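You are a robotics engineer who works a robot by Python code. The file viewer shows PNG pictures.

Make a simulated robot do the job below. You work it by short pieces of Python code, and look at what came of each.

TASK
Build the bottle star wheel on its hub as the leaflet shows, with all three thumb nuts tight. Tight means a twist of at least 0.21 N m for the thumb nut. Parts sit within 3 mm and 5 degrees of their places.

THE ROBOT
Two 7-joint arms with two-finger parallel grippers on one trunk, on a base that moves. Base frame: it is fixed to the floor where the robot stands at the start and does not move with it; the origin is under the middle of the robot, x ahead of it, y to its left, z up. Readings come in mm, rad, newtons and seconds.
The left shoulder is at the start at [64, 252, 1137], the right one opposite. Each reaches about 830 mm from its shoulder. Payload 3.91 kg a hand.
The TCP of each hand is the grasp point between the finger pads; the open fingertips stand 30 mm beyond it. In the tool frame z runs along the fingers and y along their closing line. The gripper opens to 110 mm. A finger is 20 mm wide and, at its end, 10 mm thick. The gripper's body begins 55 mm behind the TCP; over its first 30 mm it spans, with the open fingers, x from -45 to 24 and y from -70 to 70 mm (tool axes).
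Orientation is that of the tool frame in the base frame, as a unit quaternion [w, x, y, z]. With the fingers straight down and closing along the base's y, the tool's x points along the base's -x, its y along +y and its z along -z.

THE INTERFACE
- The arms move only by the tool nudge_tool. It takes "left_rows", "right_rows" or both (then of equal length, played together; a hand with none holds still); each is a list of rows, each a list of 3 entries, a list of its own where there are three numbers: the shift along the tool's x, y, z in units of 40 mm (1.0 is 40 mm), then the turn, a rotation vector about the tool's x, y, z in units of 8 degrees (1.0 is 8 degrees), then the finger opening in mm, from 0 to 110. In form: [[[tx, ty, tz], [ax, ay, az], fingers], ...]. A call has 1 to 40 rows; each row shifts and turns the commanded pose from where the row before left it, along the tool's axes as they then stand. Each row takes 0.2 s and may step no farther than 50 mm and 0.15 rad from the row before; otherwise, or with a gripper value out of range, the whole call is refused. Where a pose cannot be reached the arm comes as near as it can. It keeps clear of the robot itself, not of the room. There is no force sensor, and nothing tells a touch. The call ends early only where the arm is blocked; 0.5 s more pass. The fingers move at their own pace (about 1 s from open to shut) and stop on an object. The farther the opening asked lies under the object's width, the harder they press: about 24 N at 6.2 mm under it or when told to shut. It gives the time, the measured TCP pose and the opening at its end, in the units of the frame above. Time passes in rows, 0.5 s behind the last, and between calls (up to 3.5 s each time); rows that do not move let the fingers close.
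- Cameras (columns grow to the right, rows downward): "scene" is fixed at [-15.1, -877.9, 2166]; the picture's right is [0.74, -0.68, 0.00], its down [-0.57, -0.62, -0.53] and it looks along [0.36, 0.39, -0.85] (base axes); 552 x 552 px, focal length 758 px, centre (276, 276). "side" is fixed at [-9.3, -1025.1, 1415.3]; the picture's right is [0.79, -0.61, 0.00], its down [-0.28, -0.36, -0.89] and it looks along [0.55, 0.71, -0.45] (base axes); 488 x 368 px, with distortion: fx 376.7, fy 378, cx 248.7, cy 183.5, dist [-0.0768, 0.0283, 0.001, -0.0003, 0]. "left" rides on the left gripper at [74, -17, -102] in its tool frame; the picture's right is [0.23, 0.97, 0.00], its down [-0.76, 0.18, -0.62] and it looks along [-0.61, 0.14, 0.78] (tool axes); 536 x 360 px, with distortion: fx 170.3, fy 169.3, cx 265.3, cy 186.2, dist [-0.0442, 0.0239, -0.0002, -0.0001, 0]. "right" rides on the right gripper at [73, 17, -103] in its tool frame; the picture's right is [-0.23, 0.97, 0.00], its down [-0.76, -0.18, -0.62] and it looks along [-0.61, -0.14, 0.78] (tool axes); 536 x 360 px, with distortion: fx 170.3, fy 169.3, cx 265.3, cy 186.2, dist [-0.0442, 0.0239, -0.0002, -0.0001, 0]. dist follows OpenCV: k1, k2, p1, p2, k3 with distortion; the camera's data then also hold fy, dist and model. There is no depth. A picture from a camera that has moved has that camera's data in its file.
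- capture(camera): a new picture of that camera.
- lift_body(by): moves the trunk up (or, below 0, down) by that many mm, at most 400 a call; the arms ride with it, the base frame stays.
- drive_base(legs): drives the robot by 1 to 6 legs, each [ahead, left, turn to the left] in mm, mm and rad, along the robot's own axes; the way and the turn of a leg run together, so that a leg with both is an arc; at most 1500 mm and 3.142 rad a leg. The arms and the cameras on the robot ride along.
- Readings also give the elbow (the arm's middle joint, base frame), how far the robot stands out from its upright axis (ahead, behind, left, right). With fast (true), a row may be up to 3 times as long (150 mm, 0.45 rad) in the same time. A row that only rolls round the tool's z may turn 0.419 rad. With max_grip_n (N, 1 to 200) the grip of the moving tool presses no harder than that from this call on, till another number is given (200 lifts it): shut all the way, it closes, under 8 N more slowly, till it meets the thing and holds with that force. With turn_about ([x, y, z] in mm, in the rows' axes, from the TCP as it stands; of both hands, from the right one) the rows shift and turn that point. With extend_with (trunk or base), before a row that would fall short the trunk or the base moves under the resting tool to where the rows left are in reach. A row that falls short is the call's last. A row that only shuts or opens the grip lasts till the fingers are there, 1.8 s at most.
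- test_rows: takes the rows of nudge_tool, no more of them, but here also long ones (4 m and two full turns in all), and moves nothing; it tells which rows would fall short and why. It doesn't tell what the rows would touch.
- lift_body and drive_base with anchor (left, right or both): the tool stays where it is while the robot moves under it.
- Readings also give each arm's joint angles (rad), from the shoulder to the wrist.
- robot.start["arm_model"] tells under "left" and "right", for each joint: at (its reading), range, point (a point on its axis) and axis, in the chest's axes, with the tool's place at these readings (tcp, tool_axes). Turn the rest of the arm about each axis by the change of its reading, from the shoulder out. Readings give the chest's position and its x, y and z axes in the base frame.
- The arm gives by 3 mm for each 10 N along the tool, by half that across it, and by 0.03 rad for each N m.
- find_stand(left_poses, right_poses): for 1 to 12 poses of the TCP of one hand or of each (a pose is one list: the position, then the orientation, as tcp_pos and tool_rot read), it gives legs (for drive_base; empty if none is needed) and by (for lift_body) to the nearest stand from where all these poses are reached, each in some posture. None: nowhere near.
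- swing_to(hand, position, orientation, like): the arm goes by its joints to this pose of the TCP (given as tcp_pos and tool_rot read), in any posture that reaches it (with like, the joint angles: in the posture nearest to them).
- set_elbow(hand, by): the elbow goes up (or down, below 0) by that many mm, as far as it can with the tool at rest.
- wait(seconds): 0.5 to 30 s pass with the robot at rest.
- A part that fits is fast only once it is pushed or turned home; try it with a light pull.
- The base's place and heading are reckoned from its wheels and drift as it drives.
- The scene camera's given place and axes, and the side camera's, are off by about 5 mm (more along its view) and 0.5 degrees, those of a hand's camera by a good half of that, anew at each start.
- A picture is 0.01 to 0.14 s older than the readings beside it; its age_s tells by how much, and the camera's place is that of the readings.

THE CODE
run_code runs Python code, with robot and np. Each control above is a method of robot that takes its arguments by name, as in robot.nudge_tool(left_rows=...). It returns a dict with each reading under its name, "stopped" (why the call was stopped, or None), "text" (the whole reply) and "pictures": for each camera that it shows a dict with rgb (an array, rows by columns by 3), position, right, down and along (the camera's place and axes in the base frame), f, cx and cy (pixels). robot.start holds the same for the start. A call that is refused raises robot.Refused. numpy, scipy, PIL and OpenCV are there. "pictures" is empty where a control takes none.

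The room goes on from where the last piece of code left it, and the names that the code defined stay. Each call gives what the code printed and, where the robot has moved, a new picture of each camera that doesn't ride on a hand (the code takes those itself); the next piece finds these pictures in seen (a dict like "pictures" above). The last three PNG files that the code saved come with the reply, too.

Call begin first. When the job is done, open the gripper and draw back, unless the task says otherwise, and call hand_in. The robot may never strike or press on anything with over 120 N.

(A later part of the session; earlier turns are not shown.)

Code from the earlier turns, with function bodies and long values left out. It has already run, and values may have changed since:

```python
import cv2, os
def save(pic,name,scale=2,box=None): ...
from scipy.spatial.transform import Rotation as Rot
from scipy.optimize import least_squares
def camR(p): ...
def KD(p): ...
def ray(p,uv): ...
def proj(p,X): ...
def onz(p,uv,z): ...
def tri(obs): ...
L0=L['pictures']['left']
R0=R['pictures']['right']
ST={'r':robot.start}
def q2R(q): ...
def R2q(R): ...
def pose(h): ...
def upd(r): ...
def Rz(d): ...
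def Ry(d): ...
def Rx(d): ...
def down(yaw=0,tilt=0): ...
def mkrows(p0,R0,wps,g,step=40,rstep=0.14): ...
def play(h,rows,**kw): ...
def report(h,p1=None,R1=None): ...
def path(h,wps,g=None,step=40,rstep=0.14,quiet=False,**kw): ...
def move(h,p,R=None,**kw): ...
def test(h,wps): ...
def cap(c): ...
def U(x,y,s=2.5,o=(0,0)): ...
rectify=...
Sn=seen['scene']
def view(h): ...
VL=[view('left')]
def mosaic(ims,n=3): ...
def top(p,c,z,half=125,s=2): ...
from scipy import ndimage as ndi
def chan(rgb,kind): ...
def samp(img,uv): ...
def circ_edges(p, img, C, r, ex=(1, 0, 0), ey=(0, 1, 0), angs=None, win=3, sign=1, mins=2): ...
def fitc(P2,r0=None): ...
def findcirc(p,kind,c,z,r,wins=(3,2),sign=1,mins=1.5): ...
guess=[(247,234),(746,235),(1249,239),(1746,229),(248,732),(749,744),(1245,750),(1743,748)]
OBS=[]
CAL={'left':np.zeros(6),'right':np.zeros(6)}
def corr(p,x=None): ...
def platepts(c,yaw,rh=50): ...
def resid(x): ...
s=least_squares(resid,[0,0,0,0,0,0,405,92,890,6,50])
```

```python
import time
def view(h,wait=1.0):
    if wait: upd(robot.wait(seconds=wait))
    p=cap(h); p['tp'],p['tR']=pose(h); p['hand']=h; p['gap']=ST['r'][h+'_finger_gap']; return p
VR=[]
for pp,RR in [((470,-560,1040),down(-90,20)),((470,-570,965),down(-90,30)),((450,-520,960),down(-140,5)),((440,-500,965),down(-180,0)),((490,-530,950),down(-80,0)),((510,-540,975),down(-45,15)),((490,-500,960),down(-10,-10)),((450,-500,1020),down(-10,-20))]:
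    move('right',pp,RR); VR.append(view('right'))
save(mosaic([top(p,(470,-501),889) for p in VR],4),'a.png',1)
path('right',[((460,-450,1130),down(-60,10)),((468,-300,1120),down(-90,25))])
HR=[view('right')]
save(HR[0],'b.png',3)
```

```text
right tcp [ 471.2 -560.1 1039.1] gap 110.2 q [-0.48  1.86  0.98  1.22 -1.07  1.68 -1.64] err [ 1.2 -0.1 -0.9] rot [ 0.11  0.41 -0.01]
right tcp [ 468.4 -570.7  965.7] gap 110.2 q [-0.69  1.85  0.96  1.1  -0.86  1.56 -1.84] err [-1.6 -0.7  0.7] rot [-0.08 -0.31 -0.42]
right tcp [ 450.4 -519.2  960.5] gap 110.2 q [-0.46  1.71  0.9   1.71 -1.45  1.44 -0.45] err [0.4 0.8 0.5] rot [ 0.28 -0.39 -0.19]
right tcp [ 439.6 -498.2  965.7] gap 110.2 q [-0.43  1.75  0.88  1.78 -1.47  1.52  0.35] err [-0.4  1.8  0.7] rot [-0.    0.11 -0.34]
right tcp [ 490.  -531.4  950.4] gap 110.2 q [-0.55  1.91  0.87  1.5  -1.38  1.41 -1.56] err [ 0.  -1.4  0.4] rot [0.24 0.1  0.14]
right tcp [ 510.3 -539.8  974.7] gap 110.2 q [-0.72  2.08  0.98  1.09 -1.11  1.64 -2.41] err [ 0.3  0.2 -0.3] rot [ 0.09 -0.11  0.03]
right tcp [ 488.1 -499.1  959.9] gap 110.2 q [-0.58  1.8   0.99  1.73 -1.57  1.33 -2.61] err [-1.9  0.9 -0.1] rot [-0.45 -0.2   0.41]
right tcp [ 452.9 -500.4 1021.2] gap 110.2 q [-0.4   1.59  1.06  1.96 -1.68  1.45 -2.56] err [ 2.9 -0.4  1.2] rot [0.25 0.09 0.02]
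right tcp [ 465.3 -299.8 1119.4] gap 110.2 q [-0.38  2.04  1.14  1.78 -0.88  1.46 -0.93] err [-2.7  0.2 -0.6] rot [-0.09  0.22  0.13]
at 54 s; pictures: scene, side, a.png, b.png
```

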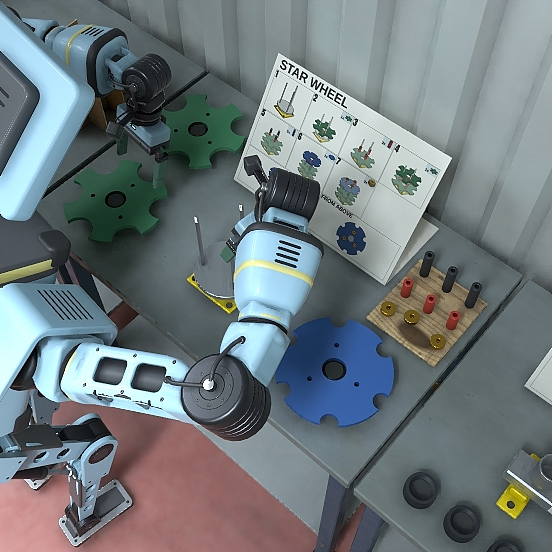

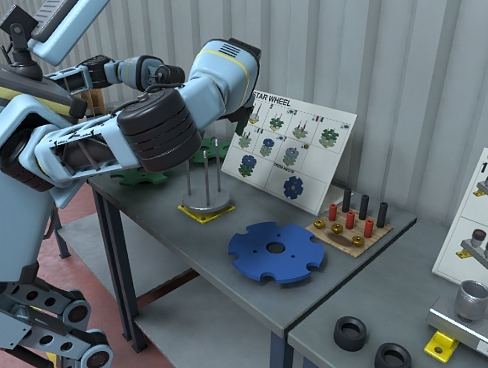

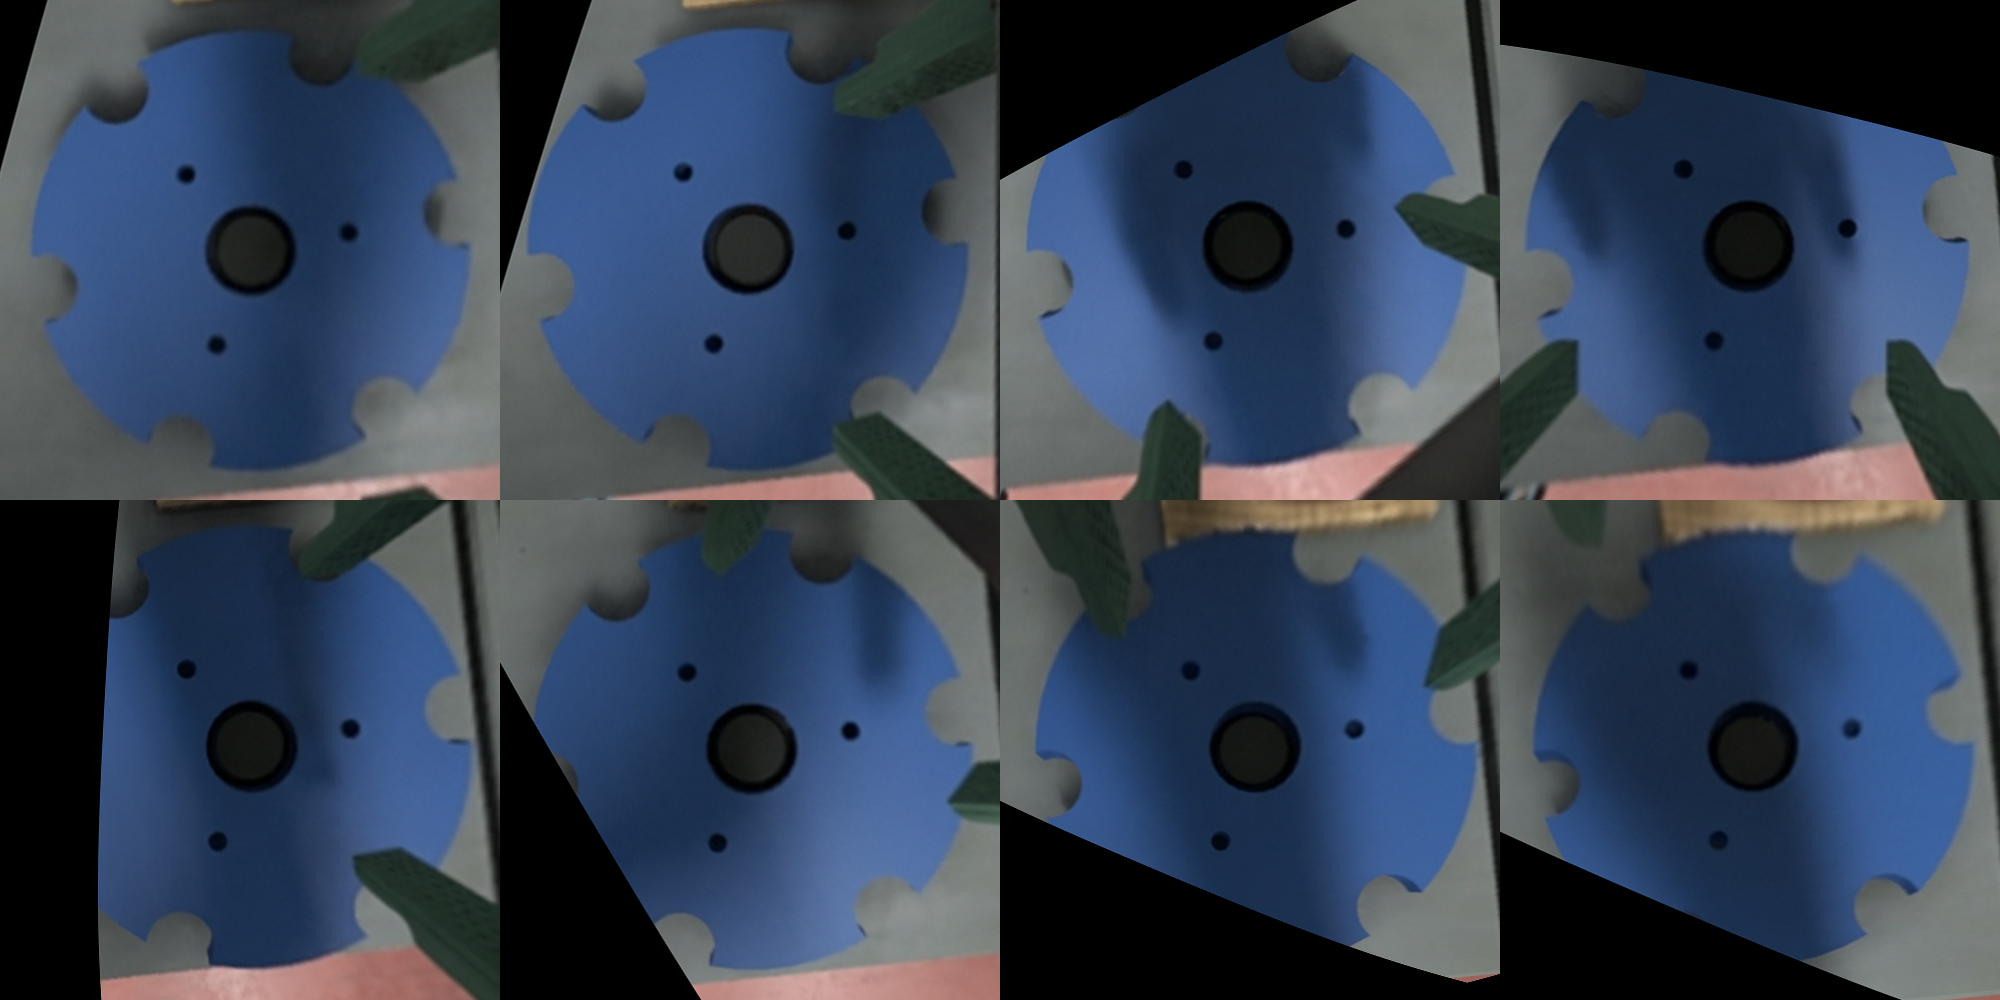

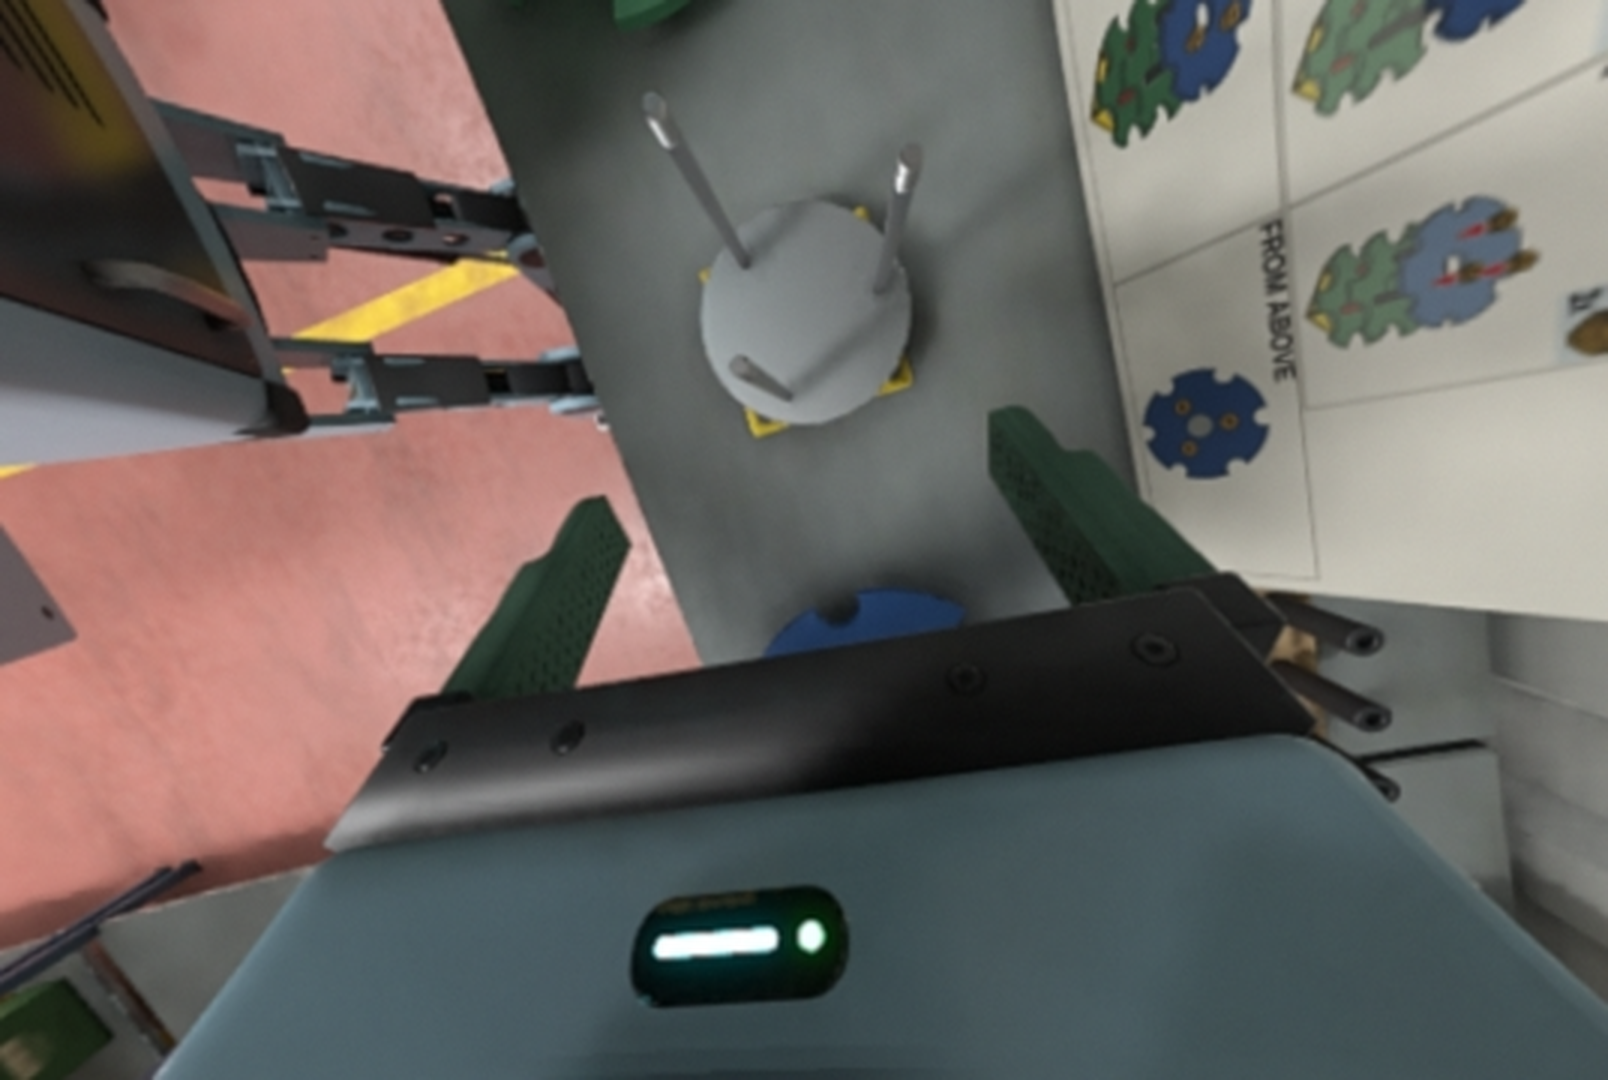

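```python
def detect_plate(p,kind,c,z,yaw,verbose=True):
    res=findcirc(p,kind,c,z,22,wins=(5,3,2)); o={'c':proj(p,[*res[0][:2],z])}; s=f"{res[0]} {res[1]:.2f}"
    for k in range(3):
        a=np.radians(yaw+120*k)
        rr=findcirc(p,kind,res[0][:2]+49.5*np.array([np.cos(a),np.sin(a)]),z,4.6)
        if rr is None: continue
        o[k]=proj(p,[*rr[0][:2],z]); s+=f" | {rr[0]} {rr[1]:.2f}"
    if verbose: print(s)
    return o
OR=[detect_plate(p,'B',(471,-501),889,40) for p in VR]
def BA(V,O,x0,sp=0.4,sr=0.15,spx=0.2):
    n=len(V)
    def resid(x):
        pts=platepts(x[6:9],x[9],x[10]); r=[]
        for i,(p,o) in enumerate(zip(V,O)):
            q=corr(p,x[:6]+x[11+6*i:17+6*i])
            for k in o: r+=list((proj(q,pts[k])-o[k])/spx)
        e=x[11:].reshape(n,6)
        return np.r_[r,x[:3]/[3,3,5],x[3:6]/0.4,(e[:,:3]/sp).ravel(),(e[:,3:]/sr).ravel()]
    s=least_squares(resid,np.r_[np.zeros(6),x0,np.zeros(6*n)])
    print(s.x[:11]); print(np.sqrt(np.diag(np.linalg.inv(s.jac.T@s.jac)))[:11]); print(s.x[11:].reshape(n,6)); print('cost',2*s.cost,len(s.fun)-len(s.x))
    return s.x[:11]
xr=BA(VR,OR,[471,-501,889,40,50]); xl=BA(VL,OBS,[408,95,889,6,50])
for p in VR: print(np.array(p['position'])-(p['tp']+p['tR']@[73,17,-103]))
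for pp,RR in [((470,-260,1095),down(-90,0)),((430,-260,1095),down(-130,20)),((400,-330,1060),down(-120,50))]:
    path('right',[(np.array(pp)+[0,0,30],RR),(pp,RR)]); HR.append(view('right'))
for i in range(3): save(HR[i+1],'abc'[i]+'.png',3)
```

```text
[ 469.96 -500.98   22.28] 0.20 | [ 507.96 -468.88    4.25] 0.11 | [ 422.67 -484.2     4.28] 0.13 | [ 478.78 -550.21    4.15] 0.14
[ 470.75 -499.69   22.61] 0.21 | [ 509.15 -467.31    4.51] 0.07 | [ 423.26 -482.67    4.45] 0.10 | [ 479.62 -549.27    4.3 ] 0.15
[ 471.94 -499.55   22.56] 0.18 | [ 510.37 -467.56    4.43] 0.19 | [ 424.58 -482.36    4.48] 0.10 | [ 480.66 -548.81    4.46] 0.06
[ 472.03 -499.99   22.67] 0.17 | [ 510.63 -467.49    4.69] 0.10 | [ 424.79 -482.76    4.51] 0.10 | [ 481.03 -549.62    4.51] 0.07
[ 471.92 -501.64   22.67] 0.23 | [ 510.53 -469.      4.58] 0.09 | [ 424.37 -484.68    4.61] 0.06 | [ 480.91 -551.07    4.53] 0.10
[ 470.83 -501.71   22.37] 0.16 | [ 508.98 -469.29    4.44] 0.15 | [ 423.58 -484.59    4.55] 0.10 | [ 479.71 -551.12    4.32] 0.08
[ 471.7  -503.35   22.62] 0.30 | [ 509.78 -471.05    4.49] 0.12 | [ 424.68 -486.11    4.63] 0.20 | [ 480.59 -552.97    4.5 ] 0.16
[ 472.01 -502.23   22.39] 0.16 | [ 509.91 -470.14    4.25] 0.11 | [ 425.05 -485.03    4.65] 0.09 | [ 480.84 -551.66    4.42] 0.14
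[  -0.31   -0.1     0.71   -0.05    0.37    0.32  472.37 -501.33  890.68   40.04   49.58]
[0.66 1.12 1.55 0.19 0.25 0.3  0.29 0.3  1.03 0.35 0.39]
[[ 0.09 -0.15 -0.15  0.14  0.05  0.05]
 [ 0.11  0.05  0.11 -0.06  0.05 -0.  ]
 [ 0.13  0.22 -0.11 -0.06  0.13 -0.07]
 [-0.04 -0.29  0.13  0.09 -0.02  0.  ]
 [-0.46 -0.14  0.16  0.01 -0.2   0.01]
 [-0.02  0.08 -0.04 -0.01 -0.02  0.01]
 [ 0.37  0.12 -0.16 -0.05  0.14  0.08]
 [-0.2   0.1   0.05 -0.06 -0.08 -0.04]]
cost 19.47490278367122 59
[  0.89   1.13   6.03  -0.41   0.19  -0.03 408.69  95.82 887.09   5.95  49.42]
[0.83 1.56 2.15 0.21 0.25 0.32 0.42 0.42 1.49 0.36 0.45]
[[-0.04 -0.27  0.2   0.07  0.01 -0.13]
 [-0.21 -0.17  0.27  0.05 -0.06 -0.07]
 [-0.18  0.04  0.09 -0.03 -0.06 -0.09]
 [-0.06  0.22  0.05 -0.13 -0.08  0.03]
 [ 0.29 -0.08 -0.07 -0.01  0.06  0.19]
 [ 0.18 -0.01  0.08  0.01  0.09  0.09]
 [ 0.14  0.16 -0.   -0.09  0.12 -0.06]
 [-0.1   0.13 -0.58  0.06 -0.05  0.05]]
cost 57.30943728339476 59
[-1.51  0.43  1.09]
[0.39 1.78 0.86]
[0.75 0.51 0.84]
[ 0.46 -2.41  0.65]
[0.98 0.14 0.72]
[-0.33  1.16  1.32]
[ 1.16 -0.94 -0.07]
[-1.44  0.19 -0.23]
right tcp [ 470.5 -259.7 1094.6] gap 110.2 q [-0.35  2.32  1.05  1.85 -1.09  1.52 -0.7 ] err [ 0.5  0.3 -0.4] rot [-0.08  0.08 -0.  ]
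right tcp [ 429.6 -262.  1094. ] gap 110.2 q [-0.19  2.03  0.99  2.15 -1.15  1.25  0.06] err [-0.4 -2.  -1. ] rot [-0.17 -0.12 -0.45]
right tcp [ 403.3 -327.3 1059.2] gap 110.2 q [-0.2   1.41  0.92  2.23 -1.08  1.07 -0.56] err [ 3.3  2.7 -0.8] rot [ 0.3  -0.05  0.26]
at 62 s; pictures: scene, side, a.png, b.png, c.png
```

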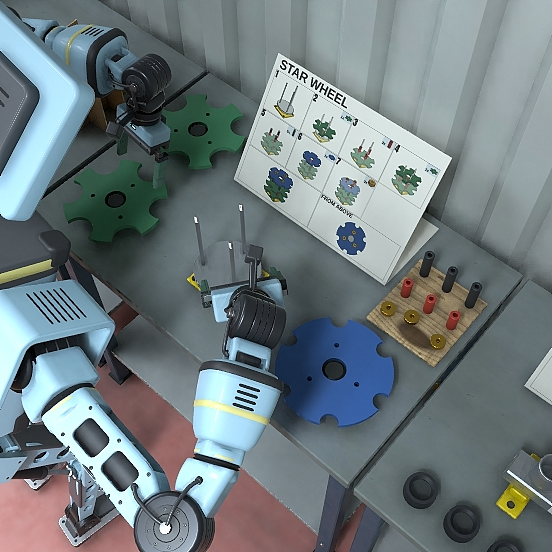

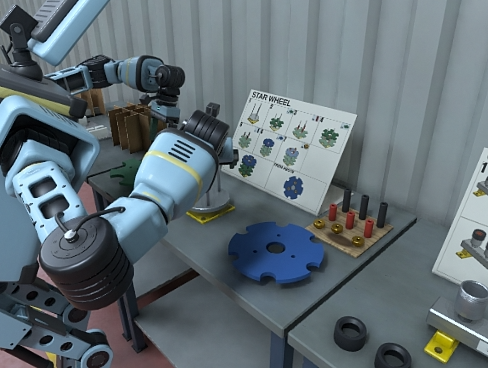

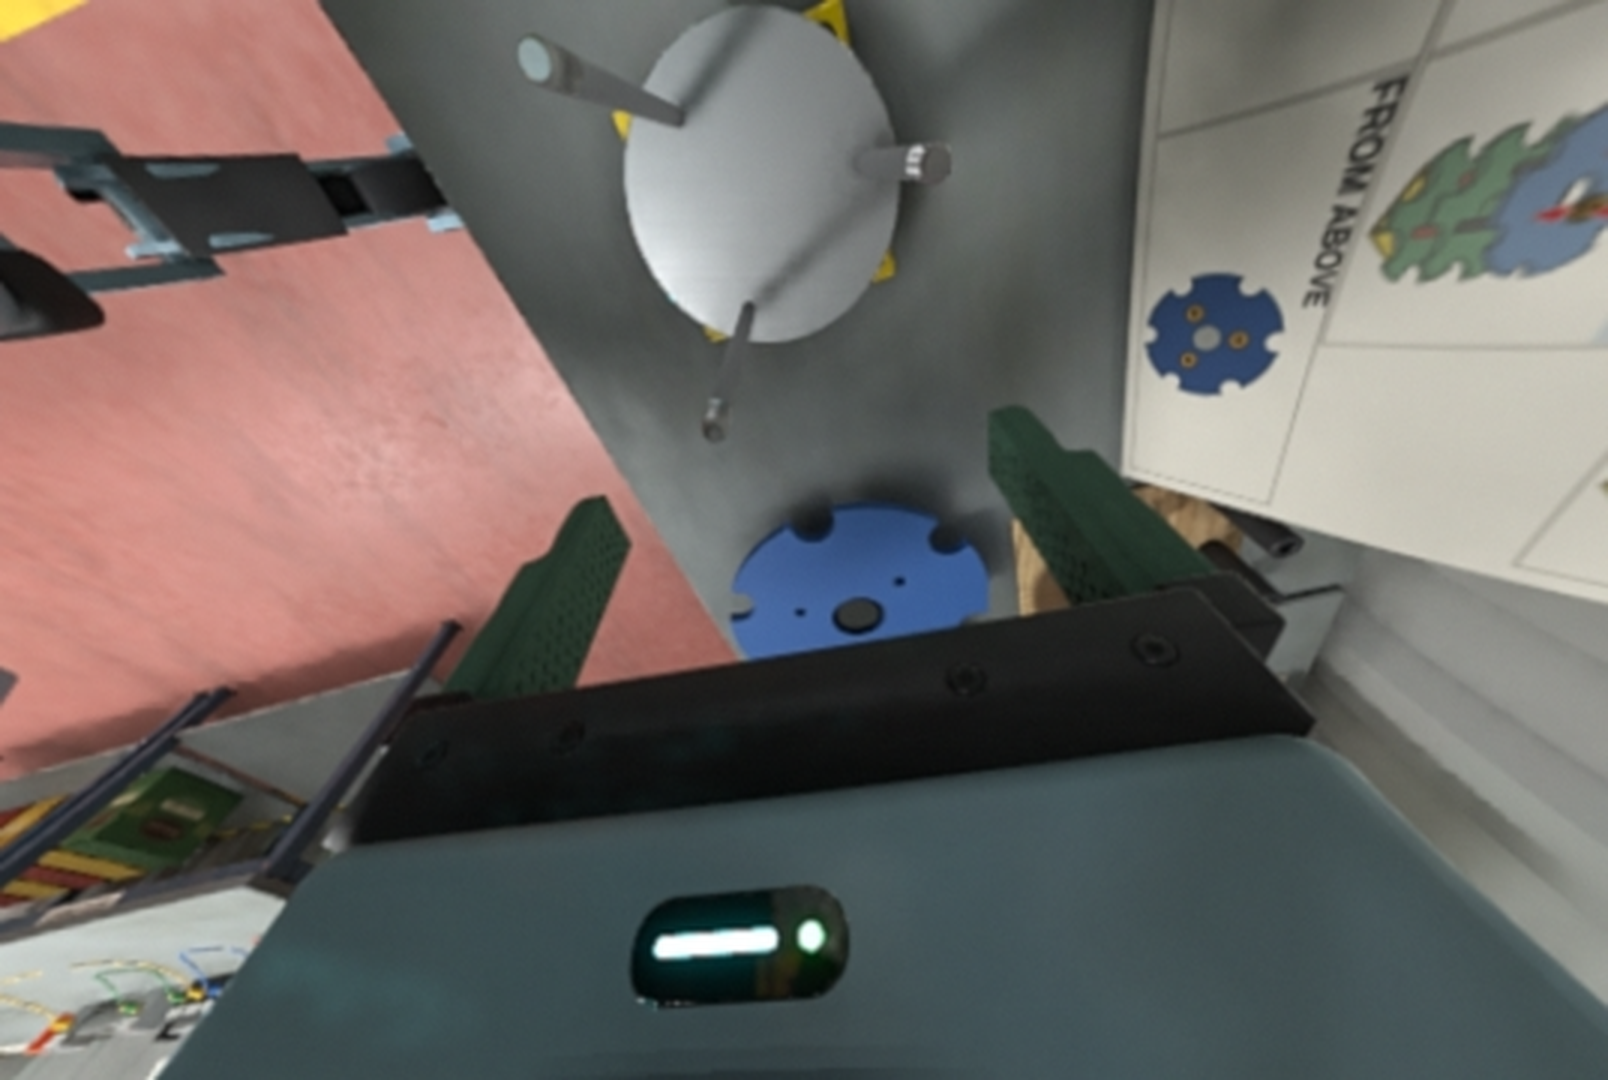

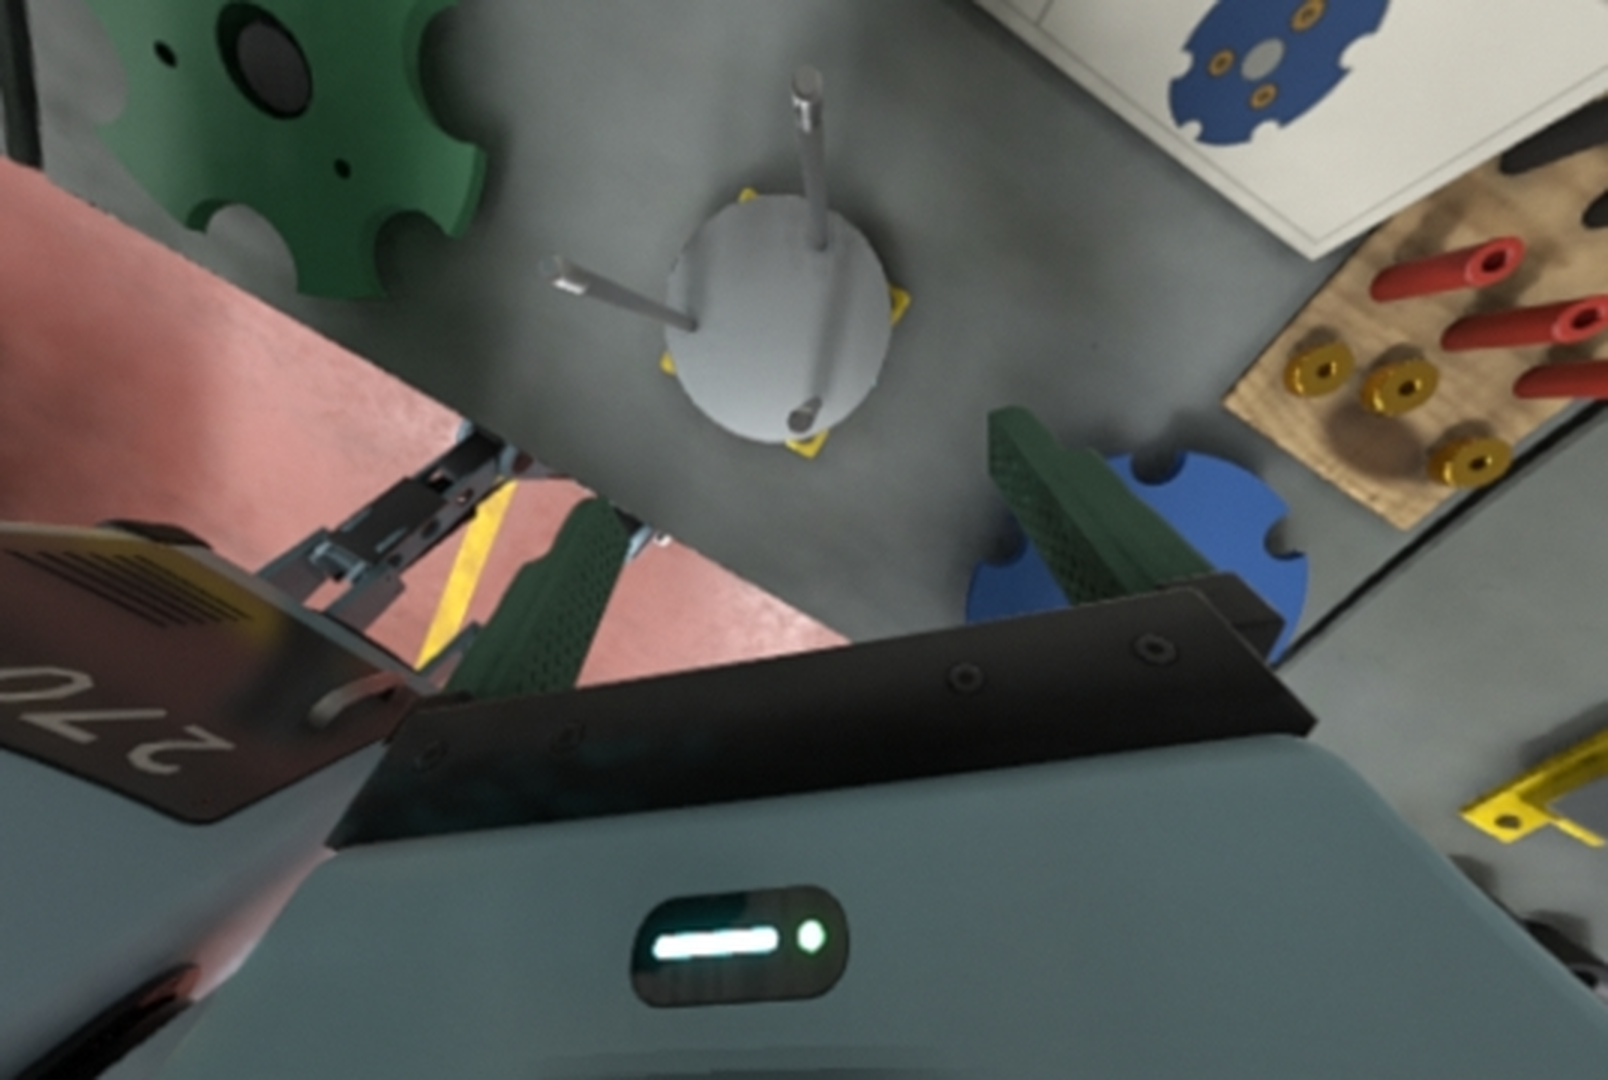

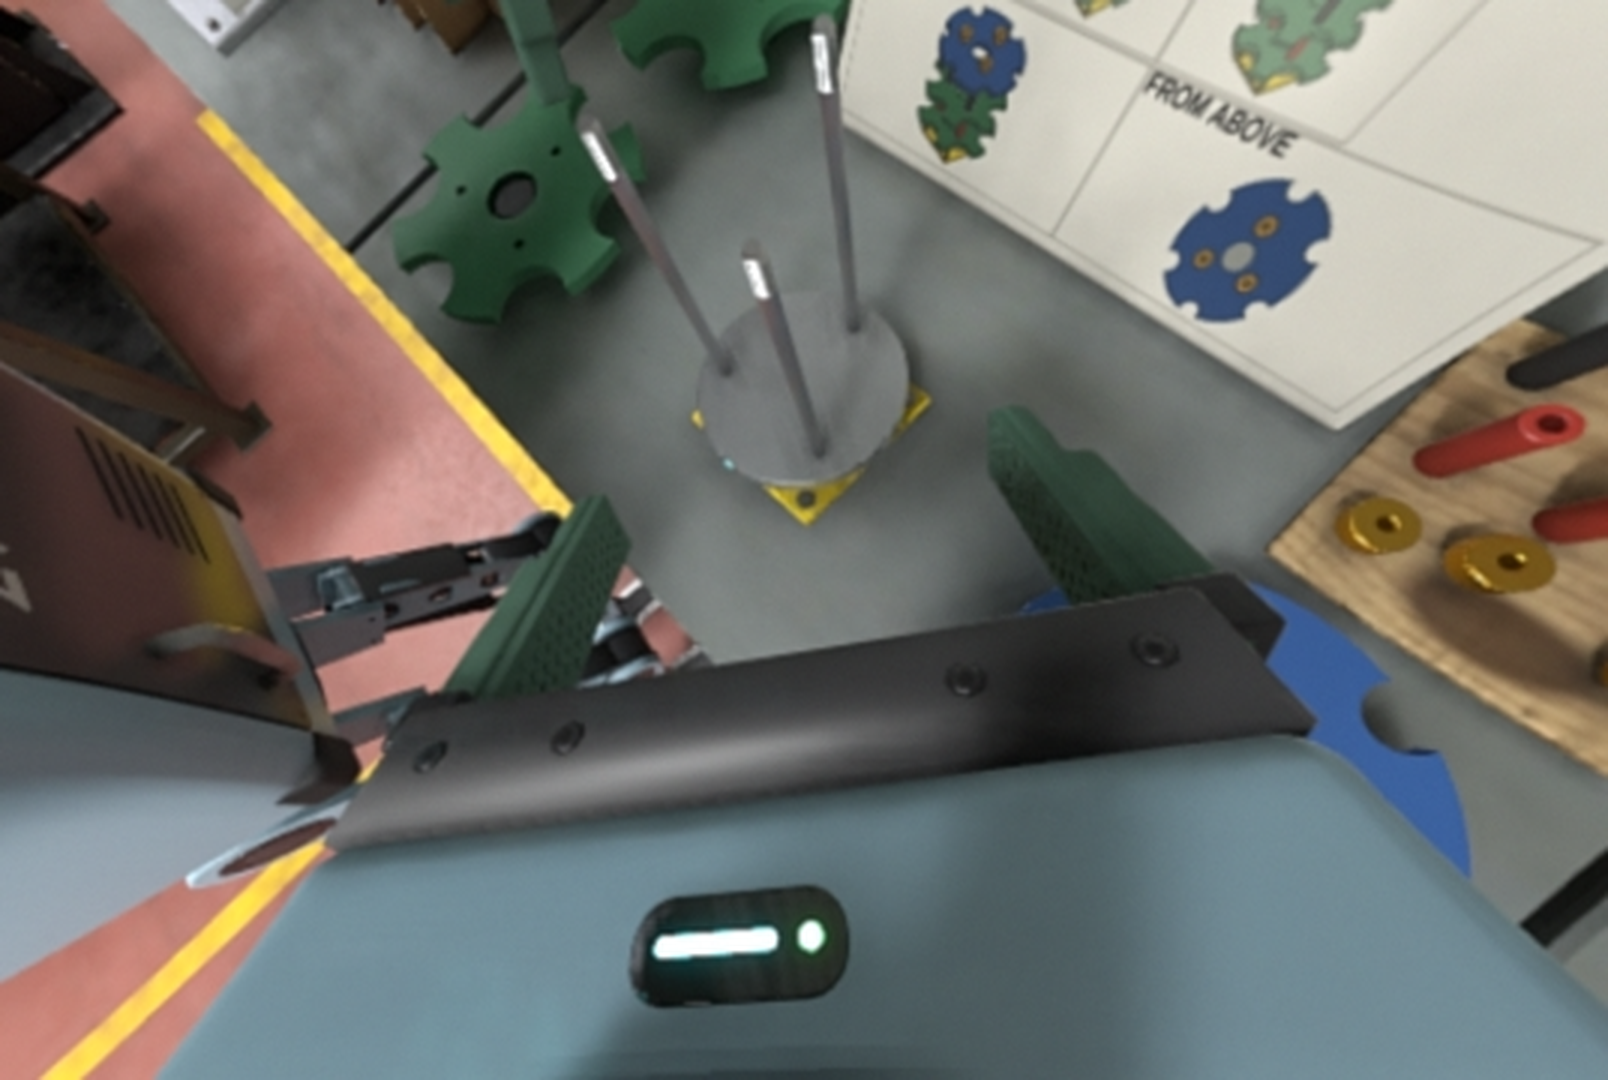

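```python
for p in VR+HR+VL:
    M=camR(p).T
    print(p['hand'],p['tR'].T@(np.array(p['position'])-p['tp']), Rot.from_matrix(p['tR'].T@M).as_euler('zyx',degrees=True))
CAL['right']=xr[:6]; CAL['left']=xl[:6]
HRc=[corr(p) for p in HR]
tips={'A':[(907,157),(935,163),(807,80),(824,22)],'B':[(652,103),(535,58),(548,268),(589,122)],'C':[(742,366),(713,431),(800,420),(752,247)]}
feet={'A':[(884,287),None,(820,244),(853,326)],'B':[(743,260),(677,115),(692,325),(725,368)],'C':[(786,394),(748,308),None,(819,451)]}
ST0={}
for k in tips:
    ST0[k],e=tri([(p,U(*uv,3)) for p,uv in zip(HRc,tips[k])]); print(k,ST0[k],e)
    print('  foot',tri([(p,U(*uv,3)) for p,uv in zip(HRc,feet[k]) if uv]))
def crop(p,X,half=14,s=14,marks=()):
    u=proj(p,X); M=np.array([[s,0,half*s-u[0]*s],[0,s,half*s-u[1]*s]])
    im=cv2.warpAffine(p['rgb'],M,(2*half*s,2*half*s),flags=cv2.INTER_CUBIC)
    for m,col in marks:
        for q in np.atleast_2d(proj(p,m)):
            w=M@np.r_[q,1]; cv2.circle(im,(int(round(w[0])),int(round(w[1]))),1,col,-1)
    return im
def ring(C,r,n=24,R=np.eye(3)):
    a=np.linspace(0,2*np.pi,n,endpoint=False); return np.array(C)+r*np.c_[np.cos(a),np.sin(a),0*a]@R.T
save(mosaic([crop(p,ST0[k],marks=[(ring(ST0[k],3),(255,0,0))]) for k in 'ABC' for p in HRc],4),'a.png',1)
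```

```text
right [  73.78   15.49 -103.86] [106.55 -37.45  10.14]
right [  74.98   17.38 -102.86] [106.75 -37.26  10.36]
right [  73.98   17.09 -103.75] [106.77 -37.19  10.27]
right [  73.47   19.41 -103.65] [106.81 -37.36  10.48]
right [  72.97   17.99 -103.72] [106.36 -37.35   9.99]
right [  74.36   17.59 -104.  ] [106.72 -37.33  10.33]
right [  71.73   16.27 -102.7 ] [106.5  -37.36  10.32]
right [  74.45   16.94 -103.28] [106.59 -37.42  10.26]
right [  74.75   16.54 -103.89] [106.56 -37.5   10.15]
right [  72.4    18.15 -103.78] [106.66 -37.4   10.36]
right [  73.15   17.58 -103.65] [106.53 -37.32  10.13]
right [  73.43   16.77 -104.13] [106.52 -37.42  10.29]
left [  74.23  -17.23 -103.85] [ 73.41 -37.5  -10.36]
left [  74.32  -16.65 -104.57] [ 73.39 -37.41 -10.32]
left [  74.78  -16.61 -103.21] [ 73.39 -37.21 -10.21]
left [  74.25  -16.02 -103.06] [ 73.17 -37.38 -10.3 ]
left [  74.79  -16.64 -104.11] [ 73.32 -37.5  -10.18]
left [  72.94  -15.89 -103.81] [ 73.41 -37.35 -10.2 ]
left [  74.16  -16.14 -102.33] [ 73.58 -37.34 -10.21]
left [  75.04  -15.4  -101.44] [ 73.41 -37.52 -10.31]
A [ 518.94 -195.29 1053.49] [array([1.2, 0. ]), array([-1.1,  0.8]), array([-0.3, -0.5]), array([-0.4,  0.2])]
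  foot (array([ 520.44, -194.38,  891.37]), [array([-1.3,  0.5]), array([ 0.3, -1.4]), array([0.5, 0. ])])
B [ 440.5  -159.79 1052.96] [array([0.4, 0.8]), array([-0.7,  0.5]), array([ 0.1, -1.4]), array([-0.7,  0.2])]
  foot (array([ 440.63, -160.13,  894.82]), [array([0.5, 0.4]), array([-0.8,  0.4]), array([-0.4, -0.6]), array([0., 0.])])
C [ 449.87 -245.84 1053.08] [array([-0.5,  0.2]), array([-0.,  0.]), array([-0. , -0.5]), array([ 0.3, -0. ])]
  foot (array([ 449.44, -245.28,  893.05]), [array([0.3, 0.3]), array([-0.3, -0.2]), array([-0.2, -0.1])])
at 62 s; pictures: a.png
```

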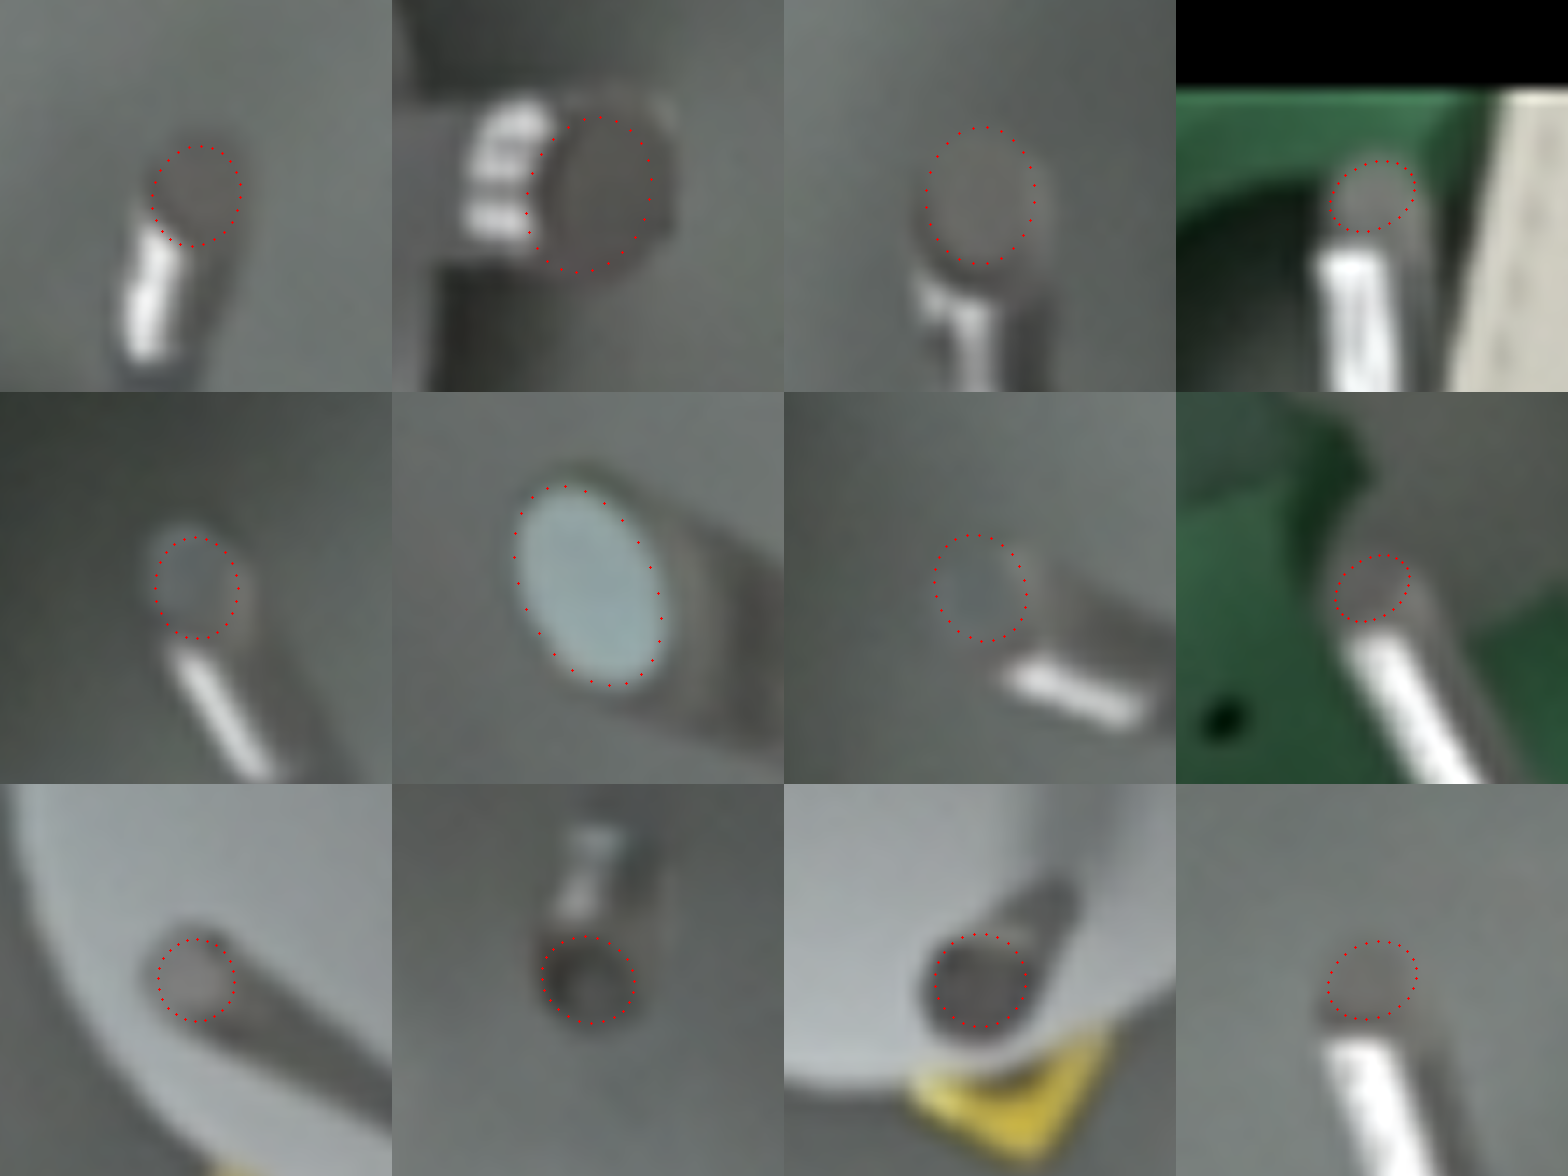

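```python
move('right',(420,-420,1100),down(-100,30))
VL2=[]
for pp,RR in [((470,110,960),down(20,10)),((420,90,955),down(60,-15)),((400,170,955),down(96,28)),((398,200,1000),down(96,45)),((360,130,960),down(140,10)),((370,90,960),down(180,0)),((400,140,1060),down(100,10)),((398,186,960),down(96,28))]:
    move('left',pp,RR); VL2.append(view('left'))
OL2=[detect_plate(corr(p),'G',(408.7,95.8),887.5,6) for p in VL2]
xl=BA(VL2,OL2,[408,95,889,6,50],sp=0.25,sr=0.1)
for p in VL2: print(p['tR'].T@(np.array(p['position'])-p['tp']), Rot.from_matrix(p['tR'].T@camR(p).T).as_euler('zyx',degrees=True))
```

```text
right tcp [ 419.3 -420.8 1100.7] gap 110.2 q [-0.13  1.68  0.94  1.79 -0.95  1.59 -1.  ] err [-0.7 -0.8  0.7] rot [ 0.12 -0.04  0.08]
left tcp [470.7 109.8 959.1] gap 110.1 q [ 2.15  0.54 -1.66  1.75 -1.32  1.52 -1.59] err [ 0.7 -0.2 -0.9] rot [-0.06 -0.11  0.24]
left tcp [419.3  89.8 954.8] gap 110.1 q [ 2.31  0.38 -1.81  2.04 -1.54  1.57 -0.47] err [-0.7 -0.2 -0.2] rot [-0.16 -0.47 -0.06]
left tcp [399.3 171.3 956.1] gap 110.1 q [ 2.07  1.08 -1.65  2.26 -1.44  1.06 -0.33] err [-0.7  1.3  1.1] rot [-0.04  0.49 -0.03]
left tcp [ 397.8  201.3 1001. ] gap 110.1 q [ 2.    1.31 -1.53  2.25 -1.12  0.91 -0.68] err [-0.2  1.3  1. ] rot [-0.11 -0.51 -0.  ]
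left tcp [360.4 129.3 960.9] gap 110.1 q [ 2.23  0.74 -1.72  2.4  -1.63  1.35  0.96] err [ 0.4 -0.7  0.9] rot [0.01 0.11 0.07]
left tcp [369.9  89.1 961.5] gap 110.1 q [ 2.24  0.54 -1.72  2.19 -1.46  1.44  1.64] err [-0.1 -0.9  1.5] rot [-0.   -0.11  0.34]
left tcp [ 400.2  139.2 1060.2] gap 110.1 q [ 2.28  0.78 -1.47  2.15 -1.28  1.53 -0.  ] err [ 0.2 -0.8  0.2] rot [ 0.06  0.05 -0.15]
left tcp [398.5 186.7 961.3] gap 110.1 q [ 1.93  1.13 -1.49  2.27 -1.45  1.12 -0.38] err [0.5 0.7 1.3] rot [-0.17 -0.37 -0.06]
[409.93  94.73  22.35] 0.19 | [459.25  99.84   4.44] 0.14 | [381.18 134.18   4.98] 0.67 | [389.91  49.45   4.61] 0.09
[408.34  95.73  22.4 ] 0.13 | [457.76 101.01   4.45] 0.17 | [379.21 135.95   4.32] 0.32 | [388.15  50.45   4.62] 0.07
[408.3   97.39  22.26] 0.11 | [457.39 102.69   4.5 ] 0.10 | [379.29 137.44   4.59] 0.11 | [388.24  52.62   4.52] 0.07
[409.27  96.38  22.31] 0.16 | [458.57 101.5    4.32] 0.15 | [380.02 136.48   4.32] 0.10 | [388.93  51.     4.36] 0.16
[408.44  96.95  22.15] 0.32 | [457.48 102.23   4.63] 0.06 | [379.37 137.19   4.67] 0.12 | [388.32  51.88   4.58] 0.09
[407.18  97.1   22.22] 0.30 | [456.   102.2    4.56] 0.09 | [378.37 136.93   4.65] 0.19 | [387.12  52.17   4.48] 0.09
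[407.67  96.94  21.85] 0.20 | [456.66 102.04   4.16] 0.13 | [378.33 137.11   4.58] 0.24 | [387.35  51.86   4.43] 0.12
[408.01  95.31  22.37] 0.18 | [457.39 100.62   4.49] 0.11 | [378.85 135.42   4.55] 0.10 | [387.97  50.31   4.56] 0.08
[  1.77   2.97   3.84  -0.1    0.15   0.14 407.75  95.76 887.73   5.81  50.07]
[0.51 0.98 1.19 0.16 0.19 0.27 0.23 0.22 0.6  0.3  0.31]
[[ 0.29 -0.22 -0.13  0.14  0.16  0.1 ]
 [-0.24 -0.05  0.13  0.01 -0.09 -0.06]
 [-0.   -0.3  -0.11  0.18 -0.01  0.  ]
 [ 0.13  0.05  0.08 -0.07  0.08  0.03]
 [ 0.14  0.13  0.17 -0.1   0.05  0.04]
 [ 0.15  0.18 -0.25 -0.02  0.07  0.02]
 [-0.16 -0.02 -0.08  0.05 -0.11 -0.07]
 [-0.3   0.26  0.2  -0.18 -0.15 -0.06]]
cost 49.83834478889811 59
[  74.37  -18.86 -103.45] [ 73.39 -37.42 -10.39]
[  74.76  -15.89 -103.53] [ 73.54 -37.33 -10.14]
[  72.72  -16.67 -103.  ] [ 73.26 -37.54 -10.34]
[  74.26  -18.04 -102.23] [ 73.46 -37.32 -10.39]
[  73.62  -17.43 -103.91] [ 73.4  -37.22 -10.3 ]
[  72.54  -17.76 -102.36] [ 73.42 -37.35 -10.22]
[  73.34  -16.26 -102.06] [ 73.51 -37.34 -10.17]
[  74.62  -15.36 -102.22] [ 73.33 -37.42 -10.21]
at 83 s; pictures: scene, side
```

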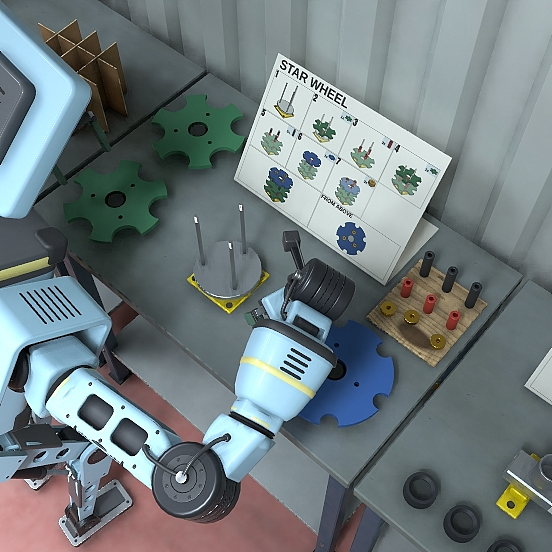

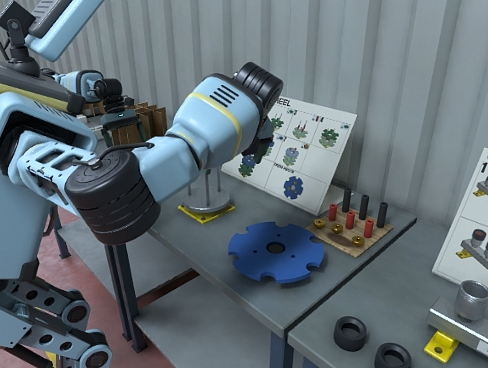

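```python
def BA2():
    sets=[(VL,OBS,0,0,0.8),(VL2,OL2,0,0,0.45),(VR,OR,1,1,0.45)]
    n=sum(len(s[0]) for s in sets)
    def resid(x):
        r=[];j=0
        for V,O,ci,pi,sp in sets:
            pl=x[12+3*pi:15+3*pi]; pts=platepts([pl[0],pl[1],x[18]],pl[2],50)
            for p,o in zip(V,O):
                e=x[19+6*j:25+6*j]; j+=1
                q=corr(p,x[6*ci:6*ci+6]+e)
                for k in o: r+=list((proj(q,pts[k])-o[k])/(0.2 if V is not VL else 0.35))
                r+=list(e[:3]/sp)+list(e[3:]/0.1)
        return np.r_[r,x[:12]/np.tile([3,3,4,.3,.3,.3],2)]
    s=least_squares(resid,np.r_[np.zeros(12),408,96,6,472,-501,40,889,np.zeros(6*n)])
    print(s.x[:19]); print(np.sqrt(np.diag(np.linalg.inv(s.jac.T@s.jac)))[:19]); print('cost',2*s.cost,len(s.fun)-len(s.x))
    return s.x[:19]
x2=BA2(); CAL['left']=x2[:6]; CAL['right']=x2[6:12]
NOM={}
for h,V,t in [('left',VL+VL2,[74,-17,-102.5]),('right',VR+HR,[73.4,17,-103.4])]:
    NOM[h]=(np.array(t,float),Rot.from_matrix([p['tR'].T@camR(p).T for p in V]).mean().as_matrix())
def intool(p):
    # the picture with its (corrected) camera pose in the tool frame
    q=dict(p); t,M=NOM[p['hand']]; q['position']=t; q['right'],q['down'],q['along']=M.T; return corr(q)
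def fingerpts(gap,sgn):
    P_=[]
    for t in np.linspace(0,1,12):
        P_+=[(-10+20*t,sgn*gap/2,30),(10,sgn*(gap/2+10*t),30),(10,sgn*gap/2,30-40*t),(-10,sgn*gap/2,30-40*t),(10,sgn*(gap/2+10),30-30*t)]
    return np.array(P_)
ims=[]
for p in (VL2[3],HR[2]):
    q=intool(p)
    for sg in (-1,1): ims.append(crop(q,(0,sg*55,15),half=32,s=10,marks=[(fingerpts(110,sg),(255,0,0))]))
save(mosaic(ims,2),'a.png',1)
```

```text
[   1.68    3.56    3.19   -0.08    0.17    0.05   -0.05   -0.61    0.63   -0.07    0.36    0.29  407.87   95.95    5.9   472.48 -501.12   40.06  888.79]
[0.51 0.63 0.51 0.15 0.17 0.22 0.59 0.71 0.5  0.17 0.2  0.24 0.25 0.24 0.25 0.26 0.26 0.28 0.55]
cost 94.57177782031616 185
at 83 s; pictures: a.png
```

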